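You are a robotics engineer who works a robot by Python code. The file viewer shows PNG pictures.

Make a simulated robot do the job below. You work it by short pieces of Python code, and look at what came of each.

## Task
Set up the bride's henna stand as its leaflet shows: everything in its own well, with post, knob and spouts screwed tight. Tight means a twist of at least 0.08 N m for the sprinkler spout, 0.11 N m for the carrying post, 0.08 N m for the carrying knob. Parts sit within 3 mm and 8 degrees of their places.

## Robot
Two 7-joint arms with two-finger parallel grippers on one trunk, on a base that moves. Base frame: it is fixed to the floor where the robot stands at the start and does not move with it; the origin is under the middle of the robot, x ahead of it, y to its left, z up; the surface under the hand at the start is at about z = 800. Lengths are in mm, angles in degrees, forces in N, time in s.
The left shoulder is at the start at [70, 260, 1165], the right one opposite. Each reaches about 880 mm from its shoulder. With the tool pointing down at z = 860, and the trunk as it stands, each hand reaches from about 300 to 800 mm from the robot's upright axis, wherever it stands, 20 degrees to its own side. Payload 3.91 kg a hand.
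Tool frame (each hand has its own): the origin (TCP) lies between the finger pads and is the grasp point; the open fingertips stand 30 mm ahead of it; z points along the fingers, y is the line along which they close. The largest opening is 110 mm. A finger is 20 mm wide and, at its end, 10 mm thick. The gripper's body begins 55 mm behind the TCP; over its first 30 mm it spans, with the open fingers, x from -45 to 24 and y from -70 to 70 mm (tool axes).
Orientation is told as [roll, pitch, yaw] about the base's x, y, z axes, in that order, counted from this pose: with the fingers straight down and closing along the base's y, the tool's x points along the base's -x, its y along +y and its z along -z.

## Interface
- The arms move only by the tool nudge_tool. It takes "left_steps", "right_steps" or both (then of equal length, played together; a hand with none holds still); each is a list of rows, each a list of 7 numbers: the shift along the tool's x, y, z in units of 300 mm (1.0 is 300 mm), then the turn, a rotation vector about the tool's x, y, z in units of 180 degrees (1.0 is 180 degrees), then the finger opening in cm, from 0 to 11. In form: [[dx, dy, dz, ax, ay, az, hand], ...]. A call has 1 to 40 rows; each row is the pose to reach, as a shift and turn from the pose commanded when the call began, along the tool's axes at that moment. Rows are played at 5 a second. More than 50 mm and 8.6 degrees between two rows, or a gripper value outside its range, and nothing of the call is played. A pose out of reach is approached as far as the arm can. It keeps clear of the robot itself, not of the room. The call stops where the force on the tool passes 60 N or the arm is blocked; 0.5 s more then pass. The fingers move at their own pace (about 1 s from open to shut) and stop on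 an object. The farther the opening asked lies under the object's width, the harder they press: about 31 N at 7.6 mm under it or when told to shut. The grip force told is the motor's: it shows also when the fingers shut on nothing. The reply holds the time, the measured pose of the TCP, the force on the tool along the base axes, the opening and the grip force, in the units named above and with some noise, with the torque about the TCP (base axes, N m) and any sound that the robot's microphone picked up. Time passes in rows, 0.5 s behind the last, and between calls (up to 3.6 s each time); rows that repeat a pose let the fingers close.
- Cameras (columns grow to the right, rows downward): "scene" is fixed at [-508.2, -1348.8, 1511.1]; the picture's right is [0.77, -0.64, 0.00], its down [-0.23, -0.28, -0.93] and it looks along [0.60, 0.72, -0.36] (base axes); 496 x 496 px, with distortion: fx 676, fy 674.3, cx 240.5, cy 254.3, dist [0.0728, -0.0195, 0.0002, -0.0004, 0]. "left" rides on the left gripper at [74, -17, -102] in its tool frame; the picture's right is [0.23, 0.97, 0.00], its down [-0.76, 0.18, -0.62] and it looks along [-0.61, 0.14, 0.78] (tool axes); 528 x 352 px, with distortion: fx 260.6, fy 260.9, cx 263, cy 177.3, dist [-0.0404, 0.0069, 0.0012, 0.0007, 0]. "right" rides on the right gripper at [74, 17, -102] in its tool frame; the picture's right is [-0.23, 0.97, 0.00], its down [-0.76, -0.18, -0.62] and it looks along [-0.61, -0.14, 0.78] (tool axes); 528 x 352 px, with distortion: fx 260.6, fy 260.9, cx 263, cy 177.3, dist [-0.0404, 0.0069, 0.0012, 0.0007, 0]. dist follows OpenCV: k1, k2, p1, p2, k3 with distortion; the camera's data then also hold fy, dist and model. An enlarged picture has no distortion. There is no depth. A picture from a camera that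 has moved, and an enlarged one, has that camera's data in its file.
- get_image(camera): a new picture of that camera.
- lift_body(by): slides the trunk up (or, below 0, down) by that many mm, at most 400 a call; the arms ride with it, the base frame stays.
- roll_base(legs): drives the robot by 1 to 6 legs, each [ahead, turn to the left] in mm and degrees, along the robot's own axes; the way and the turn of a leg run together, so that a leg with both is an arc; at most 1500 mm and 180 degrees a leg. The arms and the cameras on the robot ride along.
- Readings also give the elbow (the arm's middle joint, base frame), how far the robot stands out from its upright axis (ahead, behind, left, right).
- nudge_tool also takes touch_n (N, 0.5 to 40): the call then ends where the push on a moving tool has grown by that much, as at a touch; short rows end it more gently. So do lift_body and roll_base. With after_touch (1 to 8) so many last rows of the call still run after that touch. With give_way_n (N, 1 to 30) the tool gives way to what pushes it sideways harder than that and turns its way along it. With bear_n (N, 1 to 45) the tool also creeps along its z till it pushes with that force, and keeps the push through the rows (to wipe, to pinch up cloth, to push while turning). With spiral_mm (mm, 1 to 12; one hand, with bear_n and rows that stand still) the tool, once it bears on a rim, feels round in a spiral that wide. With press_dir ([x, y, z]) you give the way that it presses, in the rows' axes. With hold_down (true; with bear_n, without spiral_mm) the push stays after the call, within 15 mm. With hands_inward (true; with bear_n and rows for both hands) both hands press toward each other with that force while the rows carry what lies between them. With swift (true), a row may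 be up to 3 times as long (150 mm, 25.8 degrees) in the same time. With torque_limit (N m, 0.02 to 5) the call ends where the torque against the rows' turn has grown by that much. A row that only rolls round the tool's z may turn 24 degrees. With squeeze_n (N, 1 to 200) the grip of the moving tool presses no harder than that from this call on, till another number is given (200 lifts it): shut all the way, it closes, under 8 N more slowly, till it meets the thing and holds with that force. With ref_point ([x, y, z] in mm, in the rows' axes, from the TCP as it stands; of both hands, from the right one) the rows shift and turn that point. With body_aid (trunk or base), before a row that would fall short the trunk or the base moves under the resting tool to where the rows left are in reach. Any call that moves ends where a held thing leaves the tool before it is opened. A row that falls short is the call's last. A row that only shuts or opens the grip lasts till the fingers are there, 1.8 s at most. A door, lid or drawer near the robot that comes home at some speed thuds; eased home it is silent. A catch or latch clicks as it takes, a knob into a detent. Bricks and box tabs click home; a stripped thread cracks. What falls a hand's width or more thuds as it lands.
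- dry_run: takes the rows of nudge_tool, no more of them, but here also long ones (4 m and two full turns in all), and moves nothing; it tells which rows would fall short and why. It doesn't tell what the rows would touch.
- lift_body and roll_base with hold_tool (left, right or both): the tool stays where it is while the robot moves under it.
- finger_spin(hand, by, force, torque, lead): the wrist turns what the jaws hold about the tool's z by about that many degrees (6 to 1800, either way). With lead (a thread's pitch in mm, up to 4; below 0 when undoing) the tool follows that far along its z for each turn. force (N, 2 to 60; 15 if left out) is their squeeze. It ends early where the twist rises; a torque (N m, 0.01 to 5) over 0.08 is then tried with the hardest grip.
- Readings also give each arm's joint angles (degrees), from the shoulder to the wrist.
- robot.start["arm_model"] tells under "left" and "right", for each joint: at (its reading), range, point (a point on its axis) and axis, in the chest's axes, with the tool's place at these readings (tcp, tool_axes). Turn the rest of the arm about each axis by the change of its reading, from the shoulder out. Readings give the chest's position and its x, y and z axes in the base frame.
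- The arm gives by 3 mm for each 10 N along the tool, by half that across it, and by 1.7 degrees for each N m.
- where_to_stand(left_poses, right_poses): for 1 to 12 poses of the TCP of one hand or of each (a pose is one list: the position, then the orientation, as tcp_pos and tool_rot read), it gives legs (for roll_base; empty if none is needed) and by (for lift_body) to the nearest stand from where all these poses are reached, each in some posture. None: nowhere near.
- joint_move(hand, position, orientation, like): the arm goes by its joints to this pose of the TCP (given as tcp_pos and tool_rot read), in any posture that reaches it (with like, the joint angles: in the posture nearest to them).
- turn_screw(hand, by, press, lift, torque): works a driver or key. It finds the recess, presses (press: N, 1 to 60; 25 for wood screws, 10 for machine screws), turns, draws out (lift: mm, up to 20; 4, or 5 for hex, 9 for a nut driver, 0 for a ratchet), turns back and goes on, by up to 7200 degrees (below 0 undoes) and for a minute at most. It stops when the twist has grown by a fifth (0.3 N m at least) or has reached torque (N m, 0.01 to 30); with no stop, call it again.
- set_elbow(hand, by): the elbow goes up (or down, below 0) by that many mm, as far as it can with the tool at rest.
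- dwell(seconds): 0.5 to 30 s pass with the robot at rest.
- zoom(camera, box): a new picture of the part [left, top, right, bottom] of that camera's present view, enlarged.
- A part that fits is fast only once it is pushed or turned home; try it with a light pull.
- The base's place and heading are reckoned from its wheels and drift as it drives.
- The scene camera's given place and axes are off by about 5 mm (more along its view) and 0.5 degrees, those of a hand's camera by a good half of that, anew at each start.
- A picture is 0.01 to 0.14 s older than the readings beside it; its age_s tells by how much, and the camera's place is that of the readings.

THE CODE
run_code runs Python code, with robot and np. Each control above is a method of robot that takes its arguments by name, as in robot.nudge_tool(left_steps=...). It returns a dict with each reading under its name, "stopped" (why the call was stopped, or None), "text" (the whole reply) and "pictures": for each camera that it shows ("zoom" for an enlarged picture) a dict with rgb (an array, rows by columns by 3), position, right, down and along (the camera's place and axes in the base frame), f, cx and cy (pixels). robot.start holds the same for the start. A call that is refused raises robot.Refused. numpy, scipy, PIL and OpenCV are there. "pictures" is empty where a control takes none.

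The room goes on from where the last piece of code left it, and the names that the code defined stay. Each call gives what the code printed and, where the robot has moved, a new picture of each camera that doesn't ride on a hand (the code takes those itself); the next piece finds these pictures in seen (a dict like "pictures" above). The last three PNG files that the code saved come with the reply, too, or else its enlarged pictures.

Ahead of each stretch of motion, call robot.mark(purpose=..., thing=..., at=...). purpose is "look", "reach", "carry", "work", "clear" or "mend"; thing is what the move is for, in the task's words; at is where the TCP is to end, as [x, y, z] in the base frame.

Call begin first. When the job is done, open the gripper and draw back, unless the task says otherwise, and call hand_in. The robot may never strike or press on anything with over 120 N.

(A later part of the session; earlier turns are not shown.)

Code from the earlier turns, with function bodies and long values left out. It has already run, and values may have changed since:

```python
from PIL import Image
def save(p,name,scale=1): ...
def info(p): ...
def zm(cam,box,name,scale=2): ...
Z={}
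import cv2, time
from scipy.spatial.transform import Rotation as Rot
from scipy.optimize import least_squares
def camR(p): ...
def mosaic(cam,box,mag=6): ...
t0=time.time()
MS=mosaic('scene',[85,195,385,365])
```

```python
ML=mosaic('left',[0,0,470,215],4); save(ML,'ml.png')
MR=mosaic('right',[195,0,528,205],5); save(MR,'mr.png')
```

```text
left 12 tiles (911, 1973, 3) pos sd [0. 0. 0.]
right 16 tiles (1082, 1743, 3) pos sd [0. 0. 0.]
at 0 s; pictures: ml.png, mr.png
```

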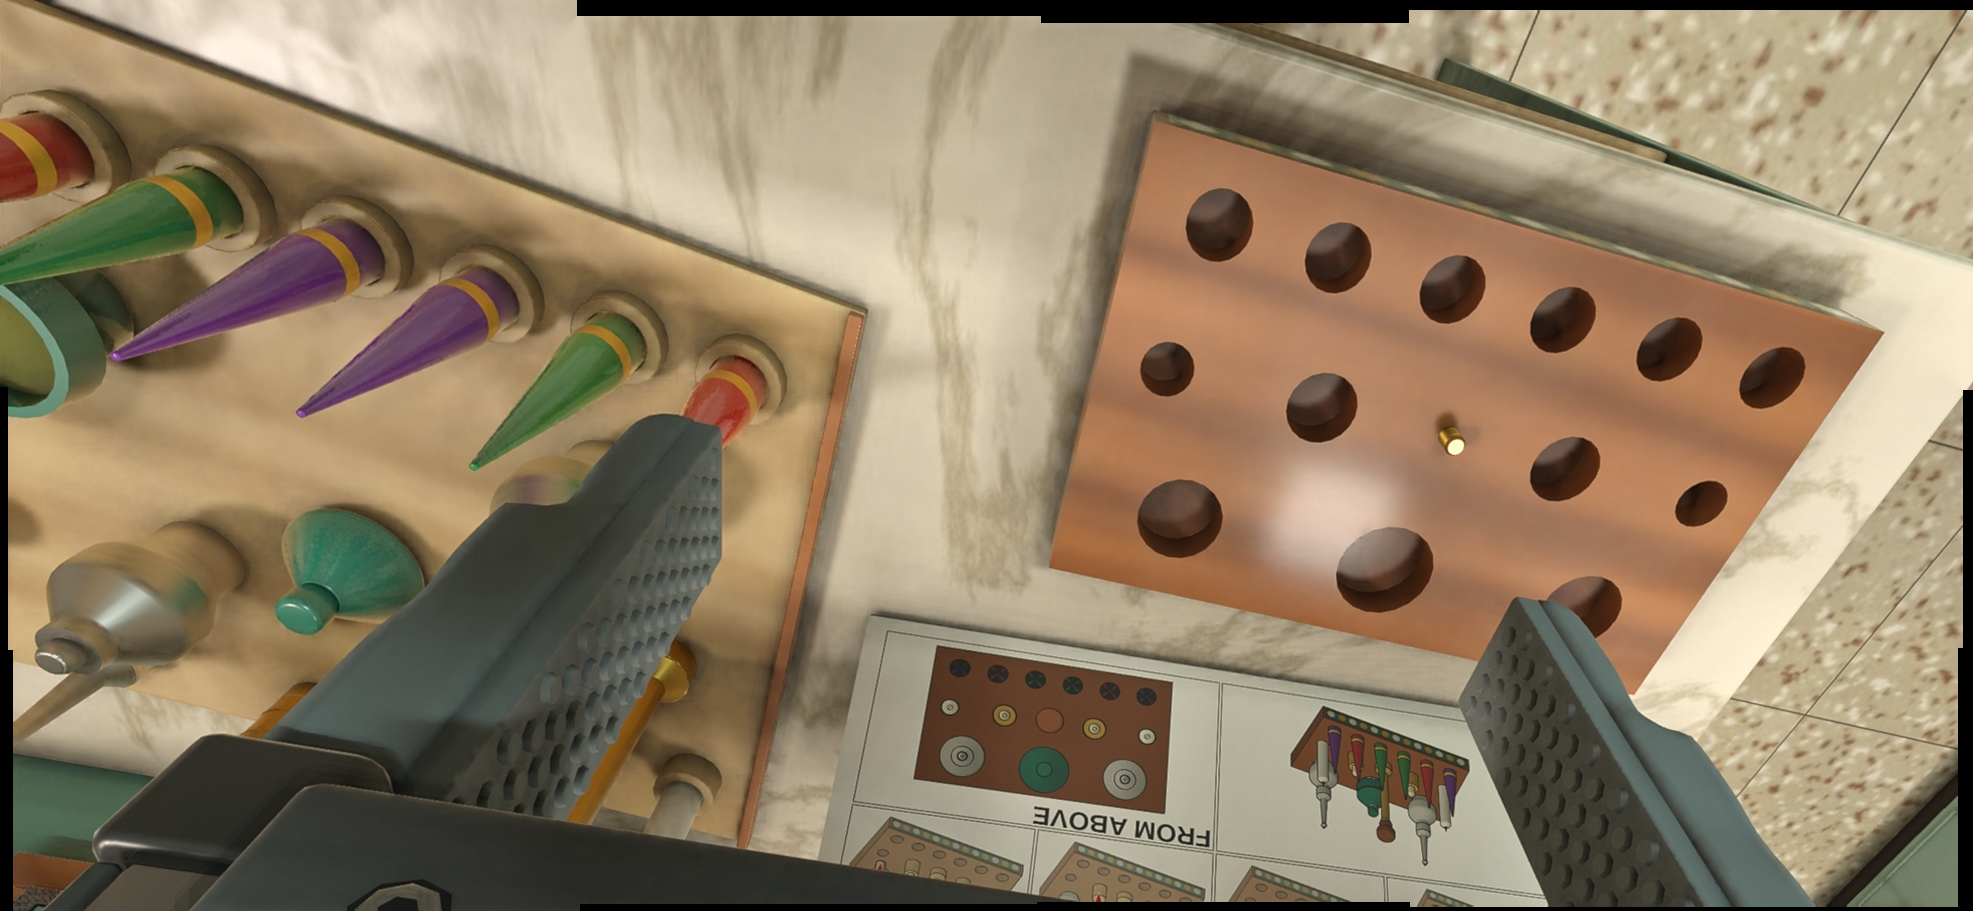

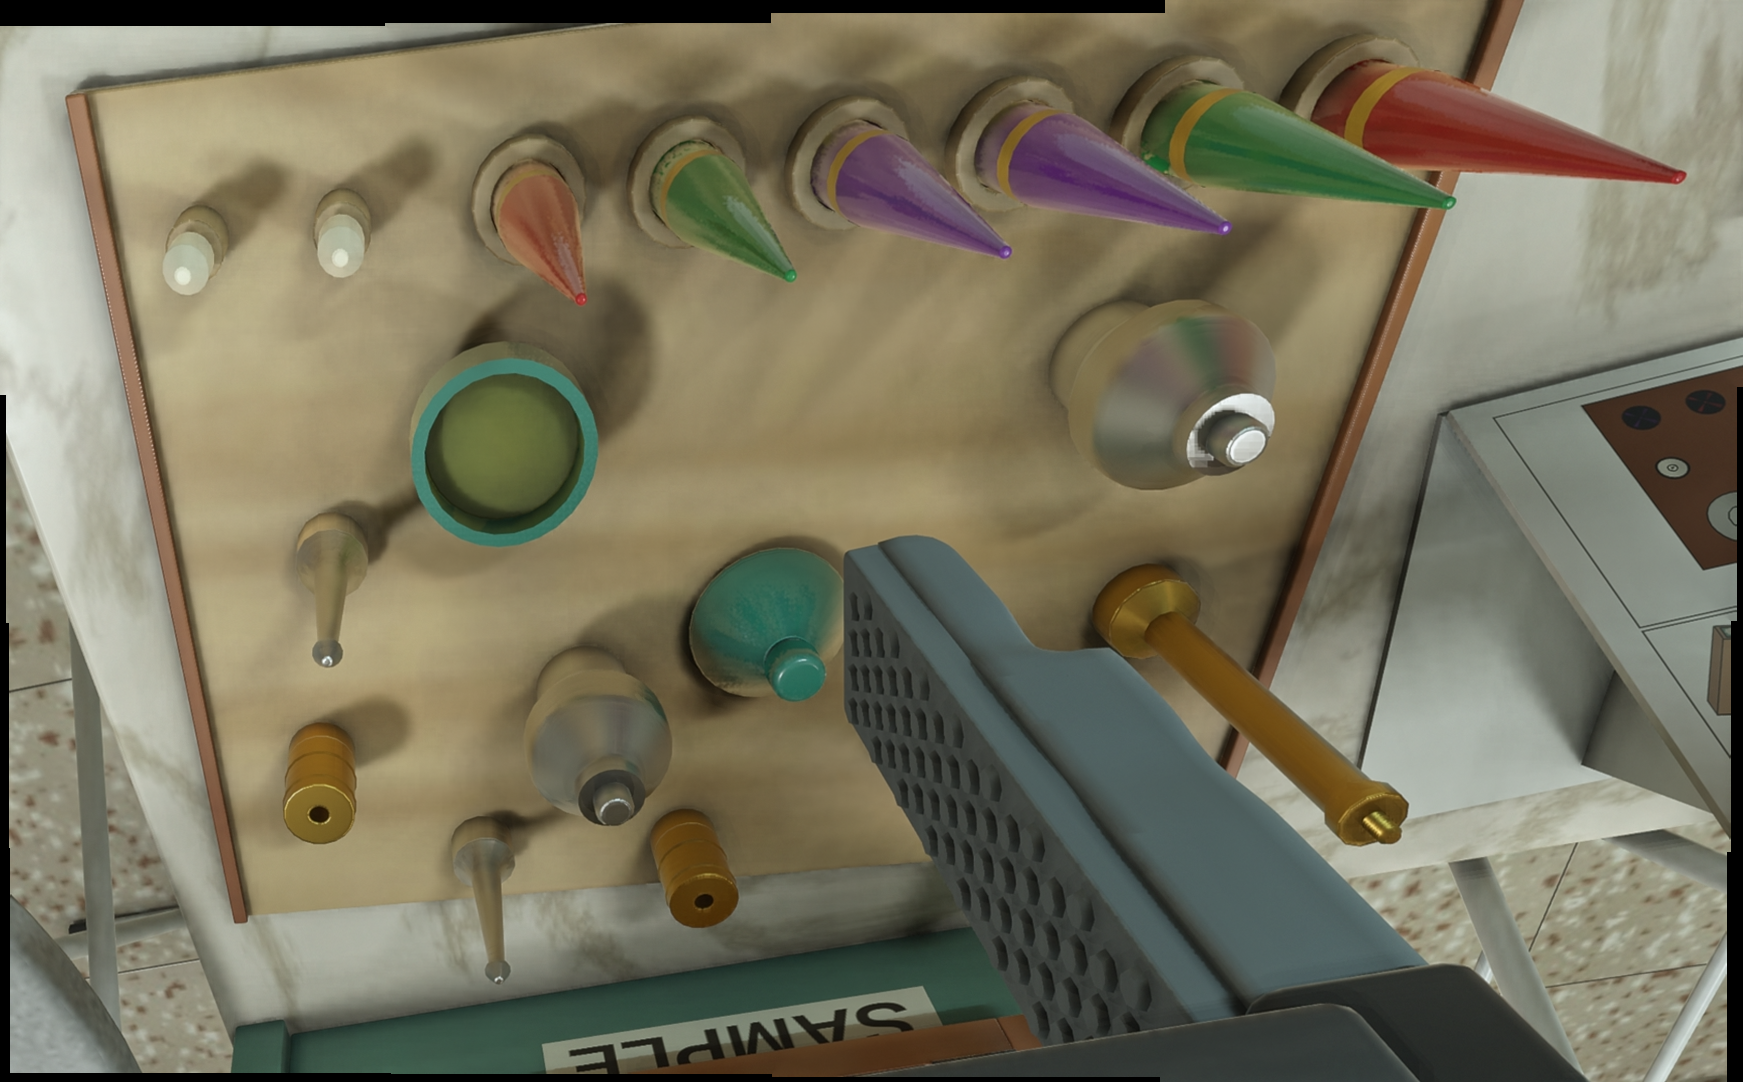

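```python
def proj(c,P):
    P=np.asarray(P,float); q=(P-c['position'])@camR(c).T
    return np.stack([c['cx']+c['f']*q[...,0]/q[...,2],c['cy']+c['f']*q[...,1]/q[...,2]],-1)
def ray(c,uv):
    uv=np.asarray(uv,float); d=np.stack([(uv[...,0]-c['cx'])/c['f'],(uv[...,1]-c['cy'])/c['f'],np.ones(uv.shape[:-1])],-1)@camR(c)
    return d/np.linalg.norm(d,axis=-1,keepdims=True)
def onz(c,uv,z):
    d=ray(c,uv); return c['position']+d*((z-c['position'][2])/d[...,2])[...,None]
def adj(c,x):
    c2=dict(c); c2['position']=c['position']+x[:3]; Rm=camR(c)@Rot.from_rotvec(np.radians(x[3:6])).as_matrix().T
    c2['right'],c2['down'],c2['along']=Rm; return c2
def rim(c,uv,rx,ry,n=72):
    # strongest dark->bright edge along rays from the centre, robust ellipse fit
    g=cv2.GaussianBlur(c['rgb'][...,0].astype(np.float32),(0,0),0.8)
    from scipy.ndimage import map_coordinates
    pts=[]
    for a in np.linspace(0,2*np.pi,n,endpoint=False):
        s=np.linspace(0.6,1.45,171); X=uv[0]+s*rx*np.cos(a);Y=uv[1]+s*ry*np.sin(a)
        v=map_coordinates(g,[Y,X],order=1); d=np.gradient(cv2.GaussianBlur(v[None],(0,0),2)[0]); i=np.argmax(d); pts.append((X[i],Y[i]))
    return np.array(pts)
wl={'f0':(1219,224,33,36),'f1':(1338,257,33,35),'f2':(1452,289,33,34),'f3':(1563,320,33,33),'f4':(1669,349,33,32),'f5':(1772,377,33,31),
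 'cR':(1167,368,27,27),'kR':(1322,407,35,34),'kL':(1565,468,35,32),'cL':(1701,503,26,23),'sR':(1180,518,42,39),'b':(1384,569,48,42)}
wsn={'f0':(304,475,27,11),'f1':(252,444,26,10),'cR':(411,449,23,9),'kR':(338,408,30,11),'sR':(495,404,38,14),'b':(391,346,44,15),'sL':(287,293,36,12)}
RIM={'L':{k:rim(ML,v[:2],*v[2:]) for k,v in wl.items()},'S':{k:rim(MS,v[:2],*v[2:]) for k,v in wsn.items()}}
obs={'S':dict(c1=(711,304),c2=(767,338),c3=(825,374),c4=(886,410),c5=(950,450),c6=(1018,492),post=(1039,197),sprA=(905,397),sprB=(1343,479),lid=(1198,521),bowl=(1168,660),sp1=(1351,591),sp2=(1541,476),k1=(1537,657),k2=(1417,502),st1=(1099,722),st2=(1168,768),stud=(275,353),bFR=(290,510),bBR=(619,417)),
'R':dict(c1=(1680,177),c2=(1450,203),c3=(1225,228),c4=(1006,252),c5=(791,275),c6=(581,299),post=(1392,834),sprA=(1247,445),sprB=(615,811),lid=(798,676),bowl=(505,453),sp1=(327,659),sp2=(498,978),k1=(319,814),k2=(704,901),st1=(340,257),st2=(182,275)),
'L':dict(c2=(474,466),c3=(302,413),c4=(116,356),sprB=(51,662),lid=(299,612),stud=(1456,446),bFR=(1153,120),bBR=(1049,567))}
C0={'S':MS,'L':ML,'R':MR}
def tri(cs,uvs):
    A=np.zeros((3,3));b=np.zeros(3)
    for c,uv in zip(cs,uvs):
        d=ray(c,uv);M=np.eye(3)-np.outer(d,d);A+=M;b+=M@c['position']
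    return np.linalg.solve(A,b)
names=list(obs['S'])
X0=np.array([tri([C0[k] for k in obs if n in obs[k]],[obs[k][n] for k in obs if n in obs[k]]) for n in names])
wn=list(wl)+['sL']
W0=np.array([list(onz(ML,wl[k][:2],828)[:2])+[12] if k in wl else list(onz(MS,wsn[k][:2],828)[:2])+[16] for k in wn])
def unpack(x):
    cs={k:adj(C0[k],x[6*i:6*i+6]) for i,k in enumerate('SLR')}
    X=x[18:18+3*len(names)].reshape(-1,3); W=x[18+3*len(names):-1].reshape(-1,3); return cs,X,W,x[-1]
def res(x):
    cs,X,W,zt=unpack(x); r=[x[0:3]/5,x[3:6]/.4,x[6:9]/2.5,x[9:12]/.25,x[12:15]/2.5,x[15:18]/.25]
    for k in obs:
        for n,uv in obs[k].items(): r.append((proj(cs[k],X[names.index(n)])-uv)/1.2)
    for k in RIM:
        for n,p in RIM[k].items():
            w=W[wn.index(n)]; q=onz(cs[k],p,zt); r.append((np.linalg.norm(q[:,:2]-w[:2],axis=1)-w[2])/1.2)
    zc=X[:6,2]; r.append((zc-zc.mean())/.3)
    for a,b in [('sprA','sprB'),('sp1','sp2'),('k1','k2'),('st1','st2')]: r.append([(X[names.index(a),2]-X[names.index(b),2])/.3])
    r.append([(X[names.index(n),2]-zt)/.3 for n in('bFR','bBR')])
    return np.concatenate(r)
s=least_squares(res,np.r_[np.zeros(18),X0.ravel(),W0.ravel(),828],loss='soft_l1')
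CS,X,W,zt=unpack(s.x); np.set_printoptions(precision=2,suppress=True,linewidth=150)
print(s.x[:18].reshape(3,6),zt,s.cost)
for n,p in zip(names,X): print(n,p,[ (k,(proj(CS[k],p)-obs[k][n]).round(1)) for k in obs if n in obs[k]])
for n,w in zip(wn,W): print(n,w)
```

```text
[[ 1.69 -0.17  2.31 -0.11  0.06  0.2 ]
 [ 0.32  0.11 -1.5   0.06 -0.08 -0.08]
 [-0.75 -0.07  0.8  -0.06 -0.03 -0.05]] 828.9858100396078 16.18908625749227
c1 [415.   -85.66 931.91] [('S', array([-0.5, -0.1])), ('R', array([-0.1,  0.1]))]
c2 [ 409.08 -131.59  931.92] [('S', array([-0.3, -0. ])), ('R', array([-0.2, -0.2])), ('L', array([-0. ,  0.5]))]
c3 [ 403.22 -177.37  931.83] [('S', array([ 0.5, -0.2])), ('R', array([ 0.2, -0.1])), ('L', array([-0.2, -0.1]))]
c4 [ 397.21 -223.2   932.08] [('S', array([0.7, 0.5])), ('R', array([0.1, 0.1])), ('L', array([ 0.4, -0.5]))]
c5 [ 391.1  -268.93  931.92] [('S', array([0.6, 0. ])), ('R', array([ 0.1, -0.2]))]
c6 [ 385.35 -314.67  931.81] [('S', array([ 0.4, -0.9])), ('R', array([-0.1, -0.2]))]
post [ 562.56 -120.57  955.41] [('S', array([-0.4,  0.1])), ('R', array([-0.1,  0.2]))]
sprA [ 471.69 -142.3   894.02] [('S', array([-0.3, -0.3])), ('R', array([-0.1,  0.1]))]
sprB [ 549.76 -318.97  894.06] [('S', array([ 0.1, -0.2])), ('R', array([-0.1,  0.3])), ('L', array([ 0.3, -0.8]))]
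lid [ 536.58 -250.81  855.68] [('S', array([-0.5,  2.4])), ('R', array([ 0.4, -0.1])), ('L', array([-0.8,  2.5]))]
bowl [ 442.86 -334.07  853.26] [('S', array([-2.2,  0.3])), ('R', array([-0.3,  0.9]))]
sp1 [ 476.21 -396.55  894.34] [('S', array([-0.9, -0. ])), ('R', array([-0.3,  0.6]))]
sp2 [ 610.95 -367.15  894.39] [('S', array([0. , 0.5])), ('R', array([0.2, 0.1]))]
k1 [ 555.   -419.82  852.55] [('S', array([ 0.4, -0.5])), ('R', array([ 0. , -0.5]))]
k2 [ 626.77 -287.    852.58] [('S', array([0.4, 0. ])), ('R', array([ 0.2, -0.3]))]
st1 [ 378.19 -368.97  861.04] [('S', array([ 0.4, -0.1])), ('R', array([ 0.1, -0.3]))]
st2 [ 372.68 -411.65  861.04] [('S', array([ 0.2, -0. ])), ('R', array([ 0.1, -0.1]))]
stud [366.67 189.19 839.98] [('S', array([-0.7,  0.1])), ('L', array([-0.3,  0.3]))]
bFR [289.63  48.85 829.03] [('S', array([-0.4,  0.4])), ('L', array([-0.2,  0.3]))]
bBR [459.63  47.3  828.93] [('S', array([-0.4, -0.3])), ('L', array([-0.4,  0.2]))]
f0 [314.92  79.28  11.61]
f1 [315.5  123.35  11.61]
f2 [316.07 167.36  11.64]
f3 [316.67 211.38  11.64]
f4 [317.25 255.39  11.62]
f5 [317.84 299.38  11.61]
cR [366.93  74.51  10.1 ]
kR [367.75 136.67  13.57]
kL [369.11 240.66  13.58]
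cL [369.92 302.64  10.09]
sR [425.3   95.81  17.56]
b [428.47 187.87  20.53]
sL [427.67 280.13  17.45]
at 0 s; pictures: none, as the robot has not moved
```

```python
from PIL import ImageDraw
PT={n:p.copy() for n,p in zip(names,X)}; WL={n:w.copy() for n,w in zip(wn,W)}
def side(c,xy,z0,z1,hw=30,s=6):
    d=np.r_[np.asarray(xy)[:2]-c['position'][:2],0]; d/=np.linalg.norm(d); e=np.array([d[1],-d[0],0])
    a=np.arange(-hw,hw,1/s); z=np.arange(z1,z0,-1/s)
    P=np.r_[xy[:2],0]+a[None,:,None]*e+z[:,None,None]*np.array([0,0,1.])
    uv=proj(c,P).astype(np.float32)
    im=Image.fromarray(cv2.remap(c['rgb'],uv[...,0],uv[...,1],cv2.INTER_CUBIC)); D=ImageDraw.Draw(im,'RGBA')
    for zz in range(int(np.ceil(z0/10))*10,int(z1),10):
        y=(z1-zz)*s; D.line([(0,y),(im.width,y)],fill=(255,255,255,70)); D.text((1,y-10),str(zz),fill=(255,255,0,255))
    for aa in range(-int(hw//10)*10,int(hw),10):
        D.line([((aa+hw)*s,0),((aa+hw)*s,im.height)],fill=(255,255,255,70))
    return np.array(im)
S=CS['S']
Image.fromarray(np.hstack([side(S,PT[n],795,965,h) for n,h in [('post',20),('c6',20),('sprB',30),('sp1',20),('k1',20),('st2',15)]])).save('a.png')
# candles and knob: feet on the tray
for uv in [(1139,468),(1206,504),(1180,553)]:
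    for z in (805,807): print(uv,z,onz(S,uv,z))
Image.fromarray(np.hstack([side(S,PT[n],790,870,h,10) for n,h in [('bowl',35),('lid',35),('stud',20)]])).save('b.png')
Image.fromarray(MS['rgb'][200:660,1080:1300]).resize((660,1380),Image.LANCZOS).save('c.png')
```

```text
(1139, 468) 805 [ 639.26 -103.48  805.  ]
(1139, 468) 807 [ 636.02 -106.99  807.  ]
(1206, 504) 805 [ 634.51 -152.8   805.  ]
(1206, 504) 807 [ 631.29 -156.18  807.  ]
(1180, 553) 805 [ 589.41 -184.76  805.  ]
(1180, 553) 807 [ 586.32 -188.04  807.  ]
at 0 s; pictures: a.png, b.png, c.png
```

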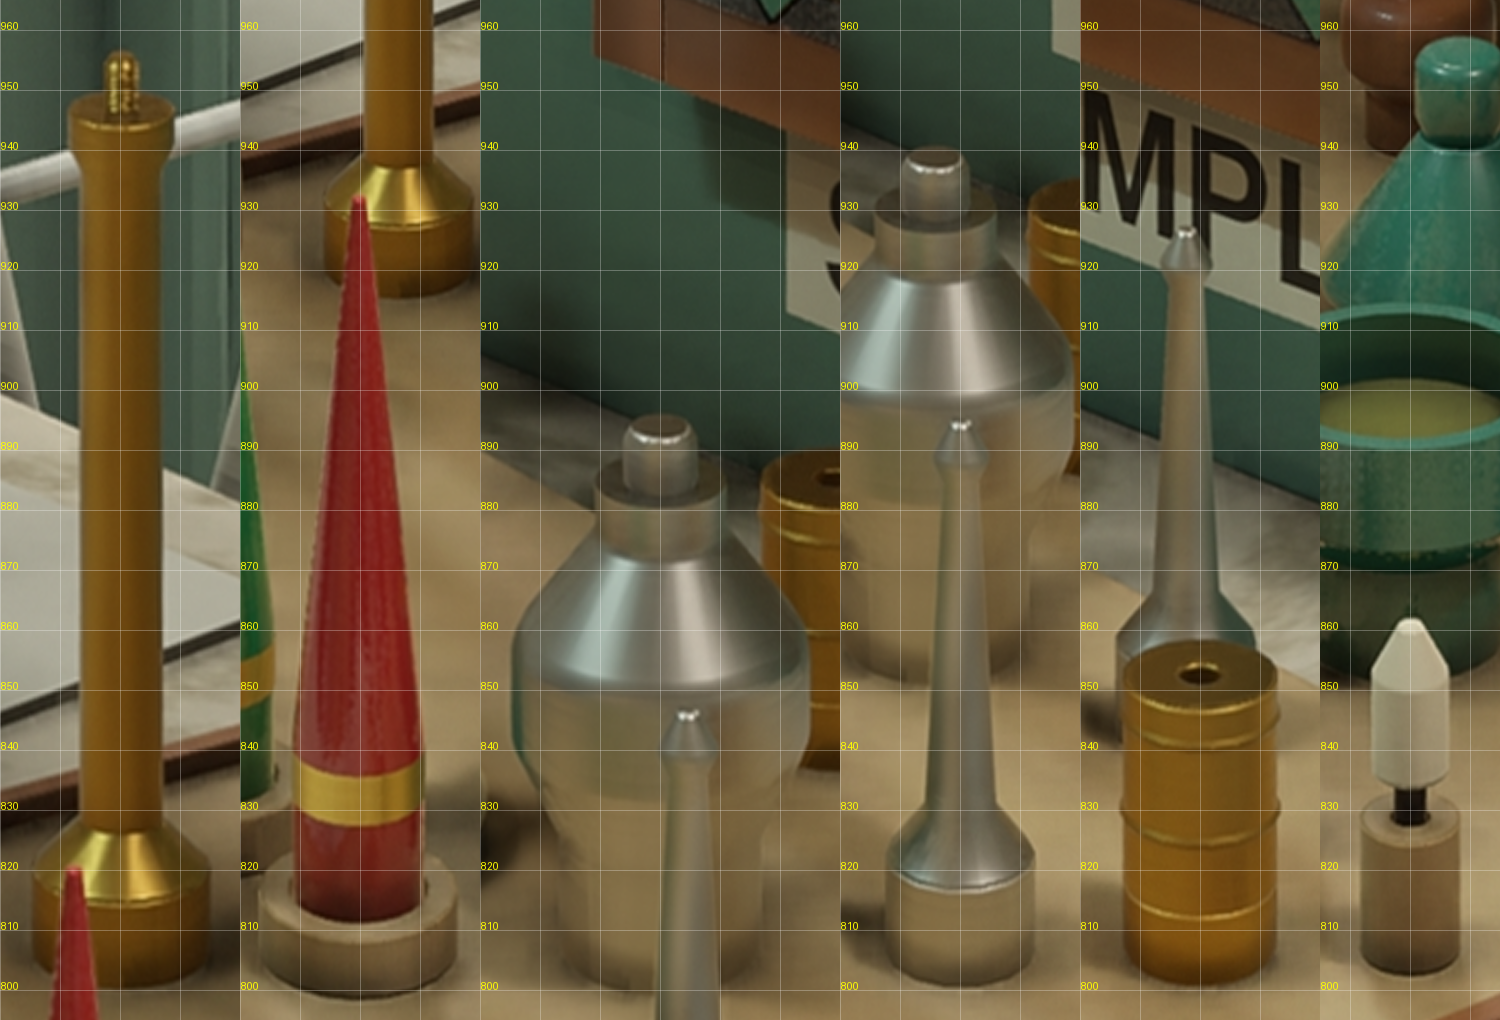

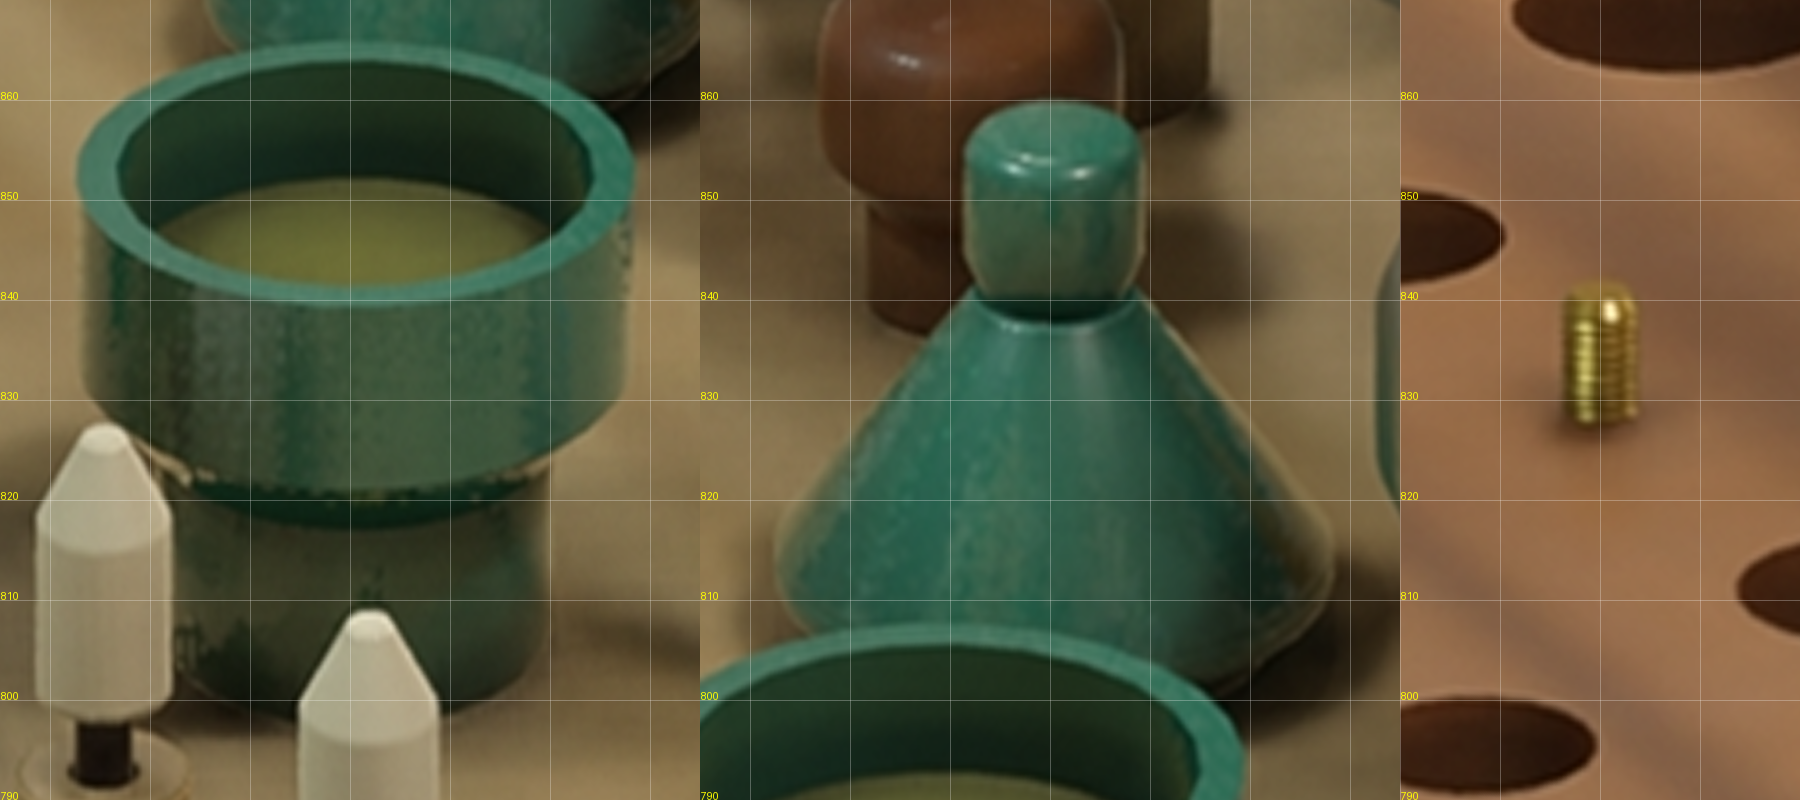

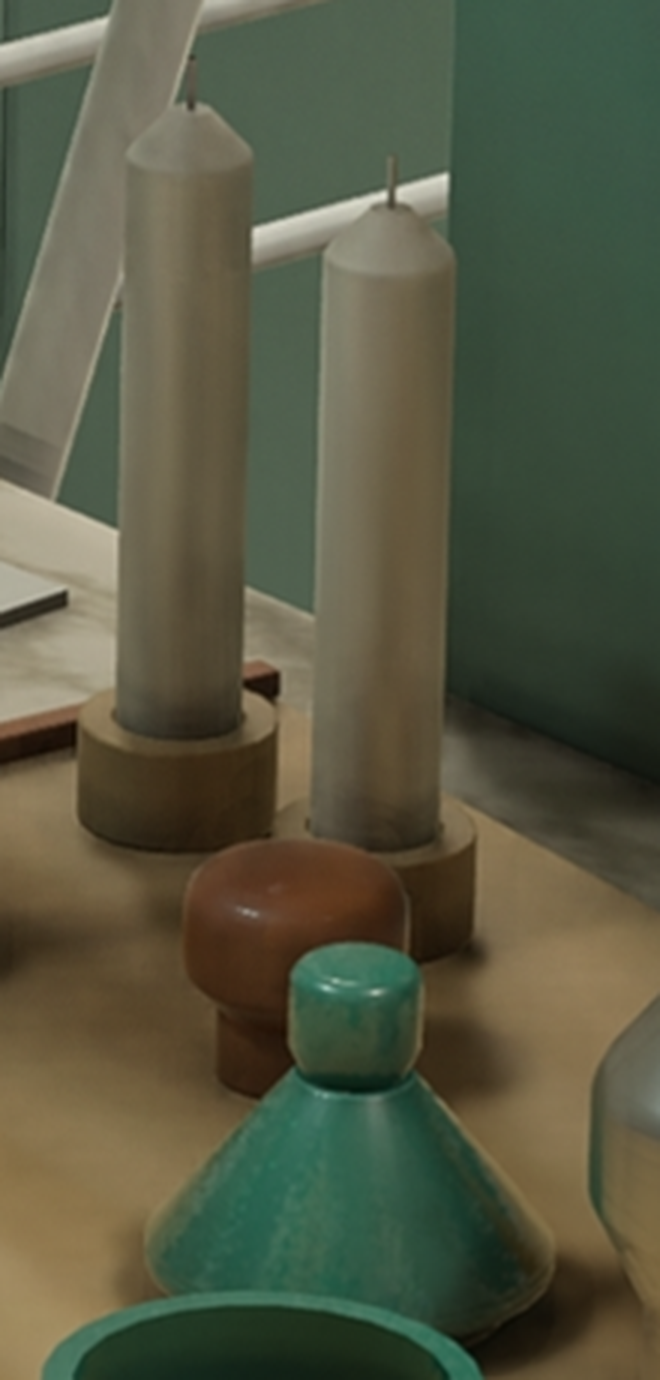

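```python
MG=mosaic('scene',[200,55,330,220],5); 
MGa=adj(MG,s.x[:6])
def toolR(rpy): return Rot.from_euler('xyz',rpy,degrees=True).as_matrix()@np.diag([-1.,1,-1])
r0=robot.start; p=np.array(r0['right_tcp_pos']); Rt=toolR(r0['right_tool_rot'])
im=Image.fromarray(MG['rgb']).resize((MG['rgb'].shape[1]*2,MG['rgb'].shape[0]*2),Image.LANCZOS); D=ImageDraw.Draw(im)
def box(D,c,p,Rt,lo,hi,col,sc=1):
    import itertools
    V=np.array(list(itertools.product(*zip(lo,hi)))); uv=(proj(c,p+V@Rt.T)+.5)*sc-.5
    for i in range(8):
        for j in range(i):
            if bin(i^j).count('1')==1: D.line([tuple(uv[i]),tuple(uv[j])],fill=col)
box(D,MGa,p,Rt,(-45,-70,-85),(24,70,-55),'red',2)
box(D,MGa,p,Rt,(-10,55,-55),(10,65,30),'yellow',2);box(D,MGa,p,Rt,(-10,-65,-55),(10,-55,30),'yellow',2)
box(D,MGa,p,Rt,(72,15,-104),(76,19,-100),'cyan',2);box(D,MGa,p,Rt,(-2,-2,-192),(2,2,-188),'cyan',2)
im.save('a.png')
z=zm('scene',[0,0,496,496],'b.png',2)
```

```text
scene 4 tiles (822, 649, 3) pos sd [0. 0. 0.]
at 0 s; pictures: a.png, b.png
```

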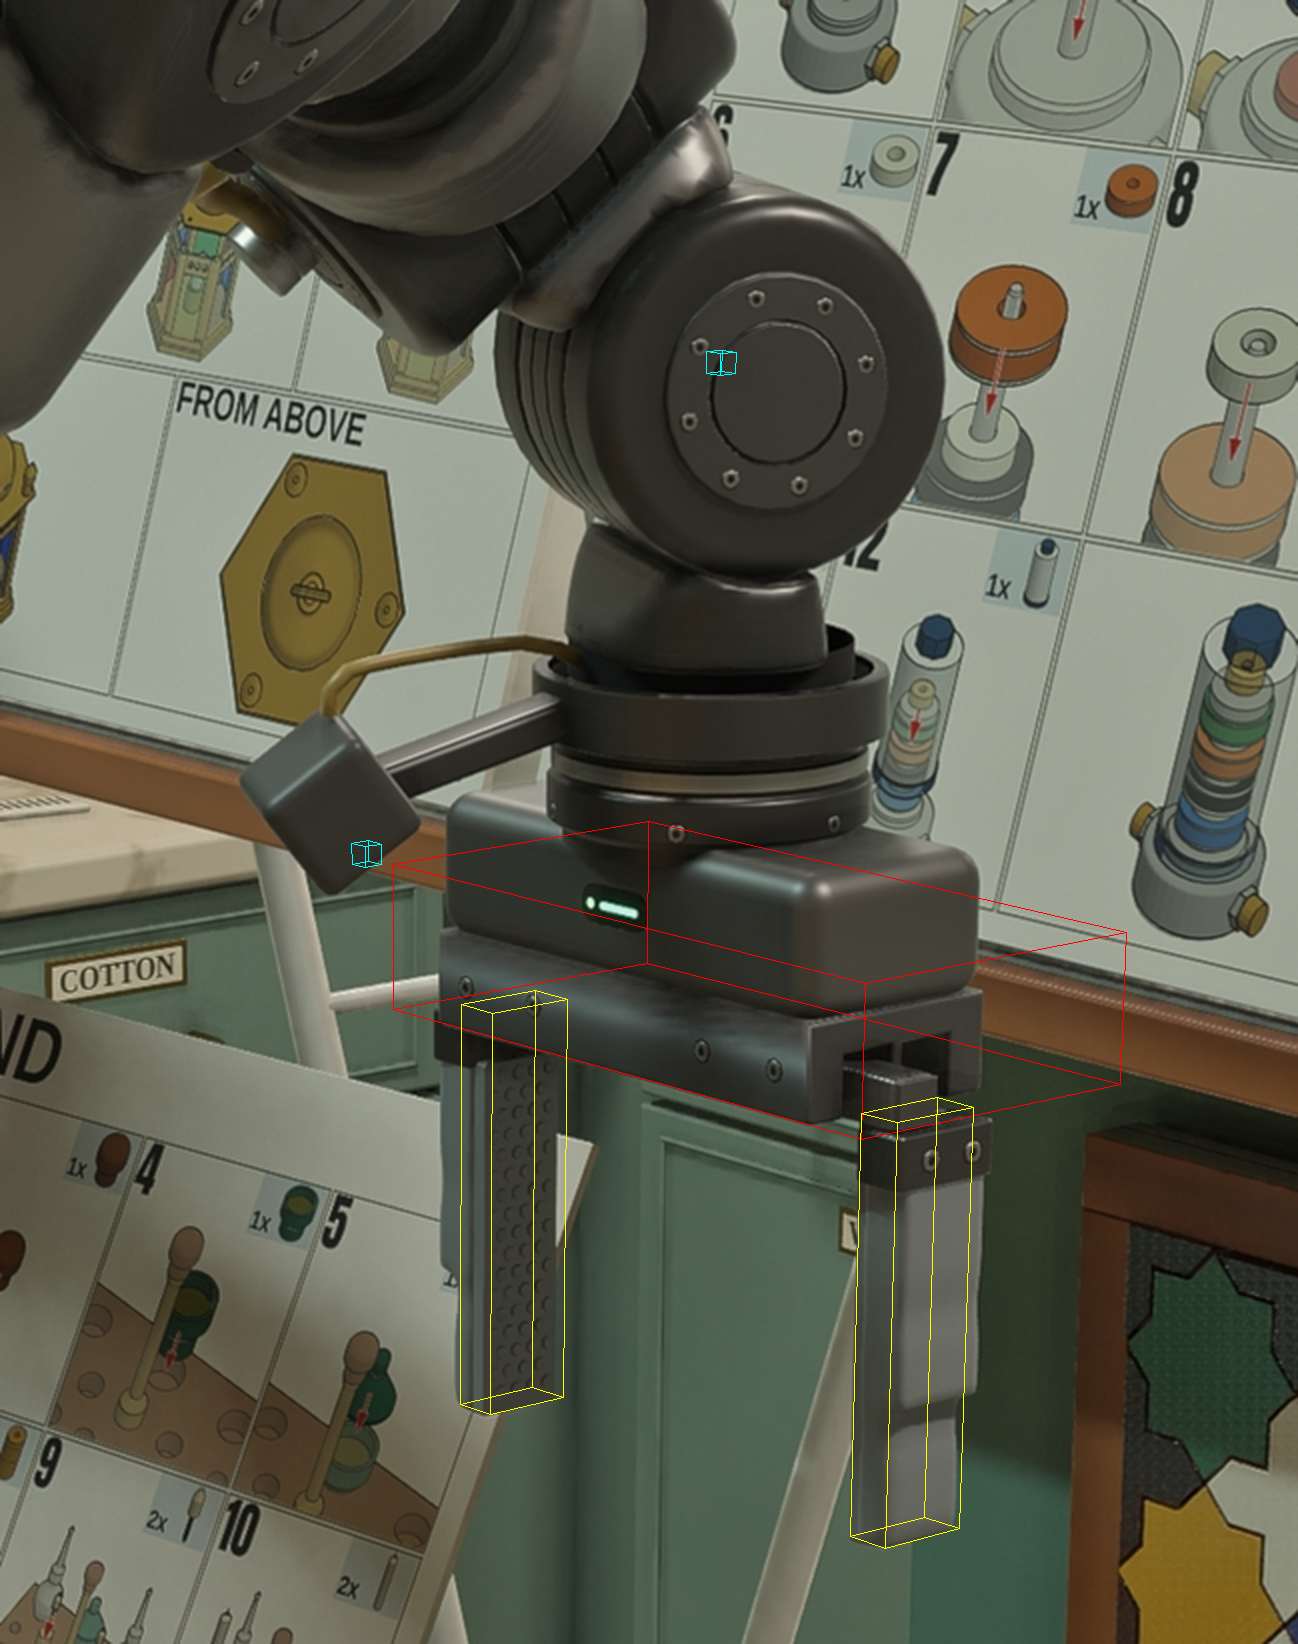

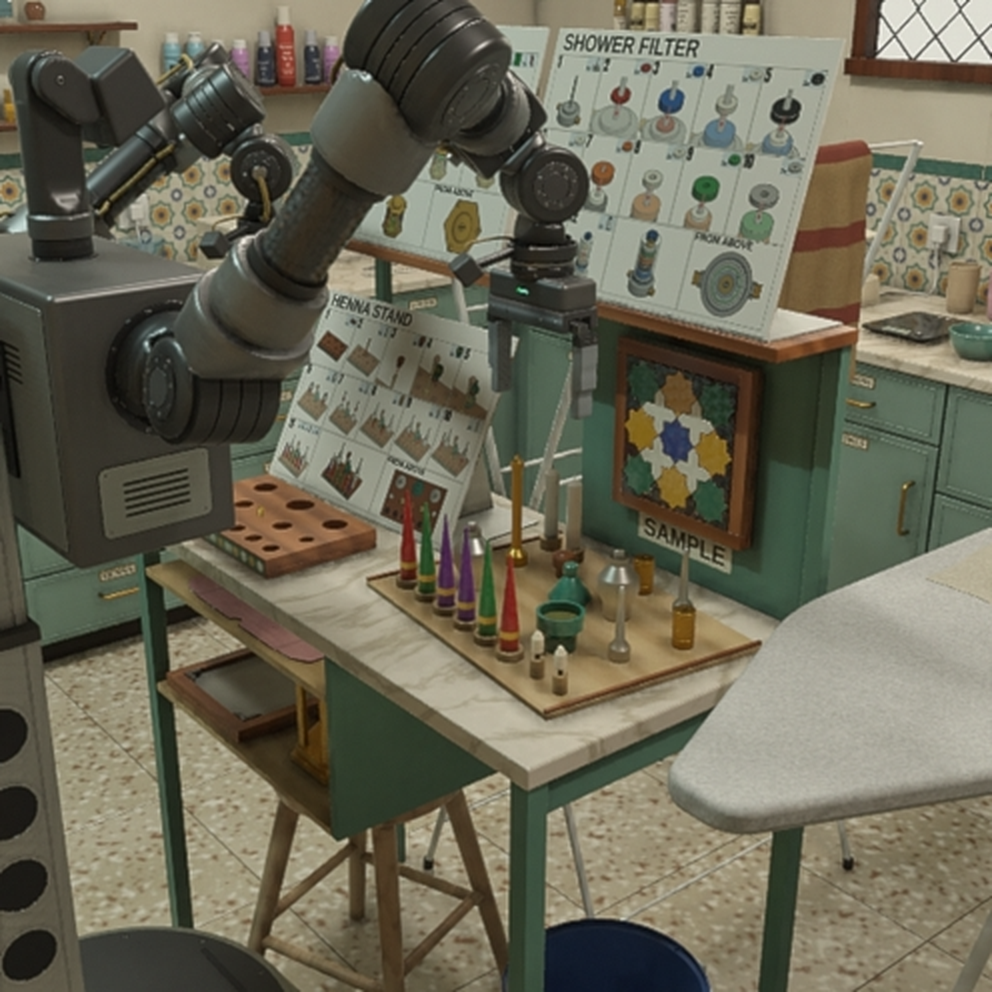

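```python
def onplane(c,uv,ax,val):
    d=ray(c,uv); return c['position']+d*(val-c['position'][ax])/d[ax]
lb=tri([CS['L'],CS['R']],[(873,614),(1448,412)]); print('leaflet bottom right',lb)
print('leaf bottom far',onz(CS['L'],(1460,694),lb[2]), 'scene left bottom', onz(S,(300,250),lb[2]))
print('top right',onplane(MGa,(592/2,1142/2),1,lb[1]), 'mid edge',onplane(S,(878,335),1,lb[1]))
for uv in [(290,1030),(965,928),(237,1026)]: print('panel',onz(CS['R'],uv,801))
for uv in [(1230,432),(1796,678)]: print('panel S',onz(S,uv,801))
print('frame bottom corner',tri([S,CS['R']],[(1325,330),(1000,1018)]))
Za=adj(z,s.x[:6])
for uv in [(775,347),(775,362),(600,305),(345,243),(850,330),(765,338),(838,40),(762,372),(735,372)]:
    print(uv,[onplane(Za,np.array(uv)/2,0,x).round() for x in (640,660,680,700)],onplane(Za,np.array(uv)/2,1,-480).round())
print('table corner',onz(Za,(530/2,770/2),801),onz(CS['L'],(1973,265),801))
print('candle holder L',onz(CS['L'],(686,786),823), onz(S,(1139,440),823))
```

```text
leaflet bottom right [518.03 -26.77 802.28]
leaf bottom far [497.39 262.88 802.28] scene left bottom [503.07 396.13 802.28]
top right [ 644.68  -26.77 1075.58] mid edge [550.05 -26.77 868.22]
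panel [ 701.27 -472.07  801.  ]
panel [ 709.93 -169.33  801.  ]
panel [ 693.2  -495.42  801.  ]
panel S [707.4  -91.17 801.  ]
panel S [ 703.54 -427.39  801.  ]
frame bottom corner [ 670.91 -189.87  891.3 ]
(775, 347) [array([ 640., -450., 1148.]), array([ 660., -435., 1142.]), array([ 680., -419., 1135.]), array([ 700., -403., 1129.])] [ 602. -480. 1160.]
(775, 362) [array([ 640., -452., 1132.]), array([ 660., -436., 1125.]), array([ 680., -421., 1118.]), array([ 700., -405., 1112.])] [ 604. -480. 1144.]
(600, 305) [array([ 640., -182., 1147.]), array([ 660., -161., 1141.]), array([ 680., -141., 1134.]), array([ 700., -121., 1128.])] [ 347. -480. 1241.]
(345, 243) [array([ 640.,  368., 1146.]), array([ 660.,  398., 1139.]), array([ 680.,  428., 1133.]), array([ 700.,  458., 1127.])] [  74. -480. 1327.]
(850, 330) [array([ 640., -543., 1184.]), array([ 660., -529., 1178.]), array([ 680., -515., 1173.]), array([ 700., -501., 1167.])] [ 729. -480. 1158.]
(765, 338) [array([ 640., -436., 1155.]), array([ 660., -420., 1149.]), array([ 680., -404., 1143.]), array([ 700., -388., 1136.])] [ 585. -480. 1172.]
(838, 40) [array([ 640., -496., 1461.]), array([ 660., -481., 1460.]), array([ 680., -466., 1459.]), array([ 700., -451., 1458.])] [ 662. -480. 1460.]
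(762, 372) [array([ 640., -435., 1117.]), array([ 660., -420., 1110.]), array([ 680., -404., 1103.]), array([ 700., -388., 1096.])] [ 584. -480. 1137.]
(735, 372) [array([ 640., -398., 1109.]), array([ 660., -381., 1102.]), array([ 680., -365., 1095.]), array([ 700., -348., 1088.])] [ 541. -480. 1144.]
table corner [ 252.83 -500.33  801.  ] [267.73 367.48 801.  ]
candle holder L [ 627.44 -107.83  823.  ] [ 631.91 -111.08  823.  ]
at 0 s; pictures: none, as the robot has not moved
```

```python
MH=mosaic('scene',[285,130,445,330],4); MHa=adj(MH,s.x[:6])
im=Image.fromarray(MH['rgb']).resize((MH['rgb'].shape[1]*2,MH['rgb'].shape[0]*2),Image.LANCZOS); D=ImageDraw.Draw(im)
I3=np.eye(3)
box(D,MHa,np.zeros(3),I3,(693,-495,801),(716,-472,1145),'yellow',2)
box(D,MHa,np.zeros(3),I3,(600,-490,1145),(720,370,1160),'red',2)
im.save('a.png')
```

```text
scene 4 tiles (800, 639, 3) pos sd [0. 0. 0.]
at 0 s; pictures: a.png
```

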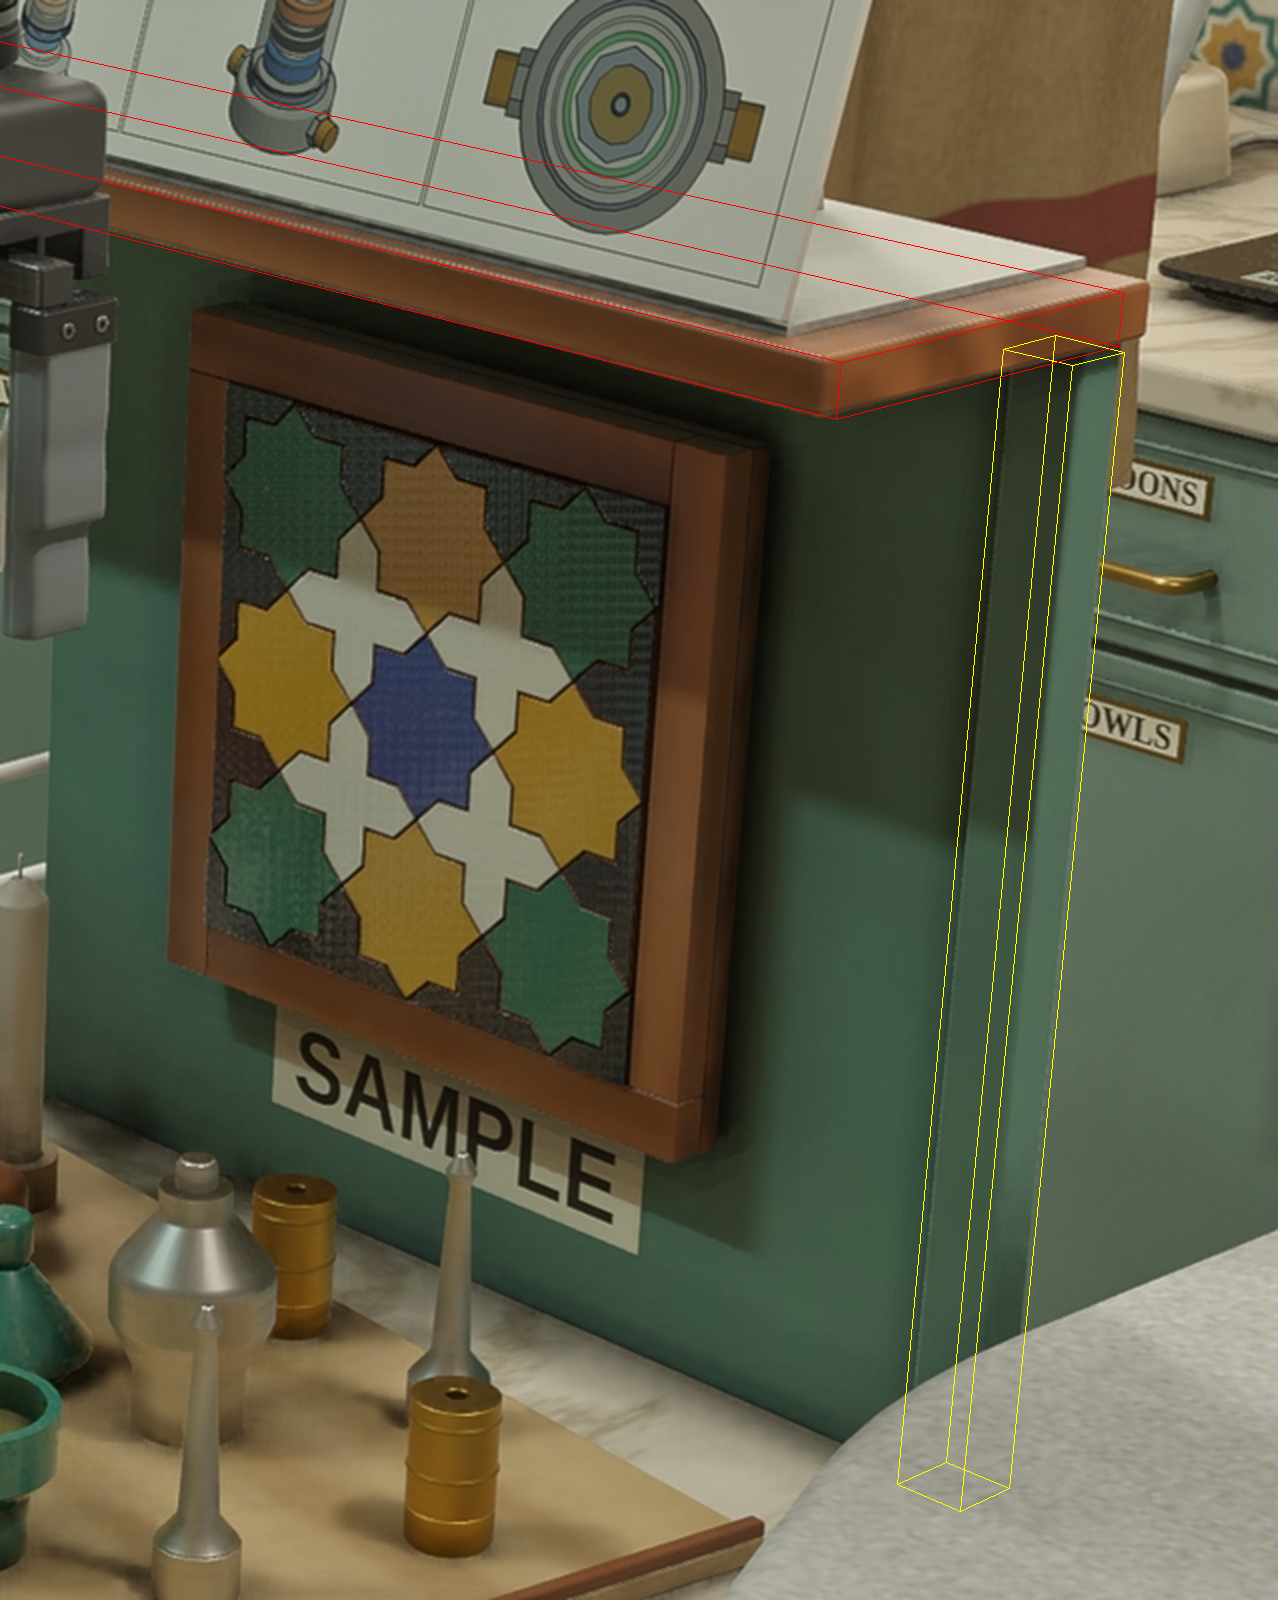

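```python
AM=robot.start['arm_model']; CH=np.array([0,0.4,1165.8])
def fk(h,q,ch=None):
    m=AM[h]; ch=CH if ch is None else ch
    Rm=np.eye(3);t=np.zeros(3);pts=[];axs=[]
    for i in range(7):
        a=np.array(m['axis'][i]);a=a/np.linalg.norm(a);p=np.array(m['point'][i])
        pts.append(Rm@p+t+ch);axs.append(Rm@a)
        Ri=Rot.from_rotvec(a*np.radians(q[i]-m['at'][i])).as_matrix()
        t=t+Rm@(p-Ri@p);Rm=Rm@Ri
    return Rm@np.array(m['tcp'])+t+ch,Rm@np.array(m['tool_axes']).T,np.array(pts),np.array(axs)
def ik(h,P,Rt,q0,it=60):
    q=np.array(q0,float);rg=np.array(AM[h]['range'])
    for _ in range(it):
        p,Rm,pts,axs=fk(h,q)
        e=np.r_[P-p,200*Rot.from_matrix(Rt@Rm.T).as_rotvec()]
        if np.linalg.norm(e)<.05:break
        J=np.vstack([np.cross(axs,p-pts).T,200*axs.T])
        w=np.clip(np.minimum(q-rg[:,0],rg[:,1]-q)/25,.03,1)
        e=e*min(1,80/np.linalg.norm(e))
        dq=w*(J.T@np.linalg.solve((J*w)@J.T+25*np.eye(6),e))
        q=np.clip(q+np.degrees(dq),rg[:,0]+1,rg[:,1]-1)
    return q,np.linalg.norm(e)
def ori(yaw,tilt=0):
    # yaw: heading of the tool; tilt>0 leans the hand away from its camera side (camera comes on top)
    return Rot.from_euler('z',yaw,degrees=True).as_matrix()@Rot.from_euler('y',tilt,degrees=True).as_matrix()@np.diag([-1.,1,-1])
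CMD={h:[np.array(robot.start[h+'_tcp_pos'],float),ori(0)] for h in('left','right')}
for h in CMD:
    CMD[h][0]=(CMD[h][0]+fk(h,AM[h]['at'])[0])/2
def row(h,P,Rt,g,base=None):
    p0,R0=base or CMD[h]
    return [*(R0.T@(np.asarray(P)-p0)/300),*(Rot.from_matrix(R0.T@Rt).as_rotvec()/np.pi),float(g/10)]
print(ori(180,38).round(2))
for nm,P,y,t in [('post',(562,-120,905),0,0),('post',(562,-120,905),90,0),('post',(562,-120,905),-90,0),('stud',(367,189,935),0,0),('stud',(367,189,935),-90,0),('stud',(367,189,935),90,0),('sL',(428,280,925),90,0),('sL',(428,280,925),-90,0),('sp2',(611,-367,843),0,0),('f5',(318,299,870),179,35),('f5',(318,299,870),-130,35),('k2',(627,-287,860),179,35)]:
    q,e=ik('right',np.array(P,float),ori(y,t),AM['right']['at'],200)
    print(nm,y,t,q.round(),round(e,1),fk('right',q)[2][3].round())
    print('   ',robot.dry_run(right_steps=[row('right',P,ori(y,t),40)])['text'])
```

```text
[[ 0.79 -0.    0.62]
 [-0.   -1.   -0.  ]
 [ 0.62  0.   -0.79]]
post 0 0 [-65. 146.  61.  97. -62.  14. 171.] 80.0 [ 374. -449. 1291.]
    right hand would fall short: row 1 (row 1: joint 1, 2, 5 at its end (1 is at the shoulder); short by 167.0 mm and 0.0 degrees; another posture of the arm reaches the last pose; with body_aid the robot looks for a place from which the rows are in reach)
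post 90 0 [-65. 146.  61.  97. -62.  14.  81.] 80.0 [ 374. -449. 1291.]
    right hand would fall short: row 1 (row 1: joint 1, 2, 5 at its end (1 is at the shoulder); short by 167.0 mm and 38.0 degrees; another posture of the arm reaches the last pose; with body_aid the robot looks for a place from which the rows are in reach)
post -90 0 [-65. 146.  80.  96. -83.   0. 171.] 80.0 [ 372. -446. 1301.]
    right hand would fall short: row 1 (row 1: joint 7 at its end (1 is at the shoulder); short by 341.0 mm and 79.0 degrees; another posture of the arm reaches the last pose; with body_aid the robot looks for a place from which the rows are in reach)
stud 0 0 [-65. 146.  84. 128. -77.   3. 171.] 80.0 [ 371. -446. 1303.]
    right hand would fall short: row 1 (row 1: joint 2, 7 at its end (1 is at the shoulder); short by 521.0 mm and 0.0 degrees; no clear posture reaches the last pose from here; it does with the tool turned by [21.0, 21.0, 0.0] degrees about the base axes; with body_aid the robot looks for a place from which the rows are in reach)
stud -90 0 [-65. 146.  84. 130. -83.   6. 171.] 80.0 [ 371. -446. 1303.]
    right hand would fall short: row 1 (row 1: joint 7 at its end (1 is at the shoulder); short by 551.0 mm and 83.0 degrees; no clear posture reaches the last pose from here; it does with the tool turned by [11.0, 11.0, 0.0] degrees about the base axes; with body_aid the robot looks for a place from which the rows are in reach)
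stud 90 0 [-65. 146.  81. 124. -65.   3. 144.] 80.0 [ 372. -446. 1301.]
    right hand would fall short: row 1 (row 1: joint 2, 5 at its end (1 is at the shoulder); short by 413.0 mm and 63.0 degrees; no clear posture reaches the last pose from here; it does with the tool turned by [11.0, 11.0, 0.0] degrees about the base axes; with body_aid the robot looks for a place from which the rows are in reach)
sL 90 0 [-65. 146.  79. 112. -63.   3. 139.] 80.0 [ 372. -446. 1300.]
    right hand would fall short: row 1 (row 1: joint 2, 5 at its end (1 is at the shoulder); short by 509.0 mm and 67.0 degrees; no clear posture reaches the last pose from here; it does with the tool turned by [30.0, 0.0, 0.0] degrees about the base axes; with body_aid the robot looks for a place from which the rows are in reach)
sL -90 0 [-65. 146.  84. 118. -83.   1. 171.] 80.0 [ 371. -446. 1303.]
    right hand would fall short: row 1 (row 1: joint 7 at its end (1 is at the shoulder); short by 636.0 mm and 83.0 degrees; no clear posture reaches the last pose from here; it does with the tool turned by [30.0, 0.0, 0.0] degrees about the base axes; with body_aid the robot looks for a place from which the rows are in reach)
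sp2 0 0 [-65. 146.  32.  79. -42.  24. 144.] 80.0 [ 374. -458. 1278.]
    right hand would fall short: row 1 (row 1: joint 1, 2 at its end (1 is at the shoulder); short by 59.0 mm and 0.0 degrees; another posture of the arm reaches the last pose; with body_aid the robot looks for a place from which the rows are in reach)
f5 179 35 [-65. 146.  39. 143. -83. -37. 171.] 80.0 [ 374. -455. 1281.]
    right hand would fall short: row 1 (row 1: joint 2, 5 at its end (1 is at the shoulder); short by 590.0 mm and 146.0 degrees; no clear posture reaches the last pose from here; with body_aid the robot looks for a place from which the rows are in reach)
f5 -130 35 [ -65.  146.   78.  143.   44. -114.  171.] 80.0 [ 372. -446. 1300.]
    right hand would fall short: row 1 (row 1: joint 7 at its end (1 is at the shoulder); short by 679.0 mm and 125.0 degrees; no clear posture reaches the last pose from here; it does with the tool turned by [16.0, 19.0, 17.0] degrees about the base axes; with body_aid the robot looks for a place from which the rows are in reach)
k2 179 35 [-65. 146.  36. 104. -31. -26. -22.] 69.9 [ 374. -456. 1280.]
    right hand would fall short: row 1 (row 1: joint 1, 2 at its end (1 is at the shoulder); short by 105.0 mm and 49.0 degrees; another posture of the arm reaches the last pose; with body_aid the robot looks for a place from which the rows are in reach)
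at 0 s; pictures: scene
```

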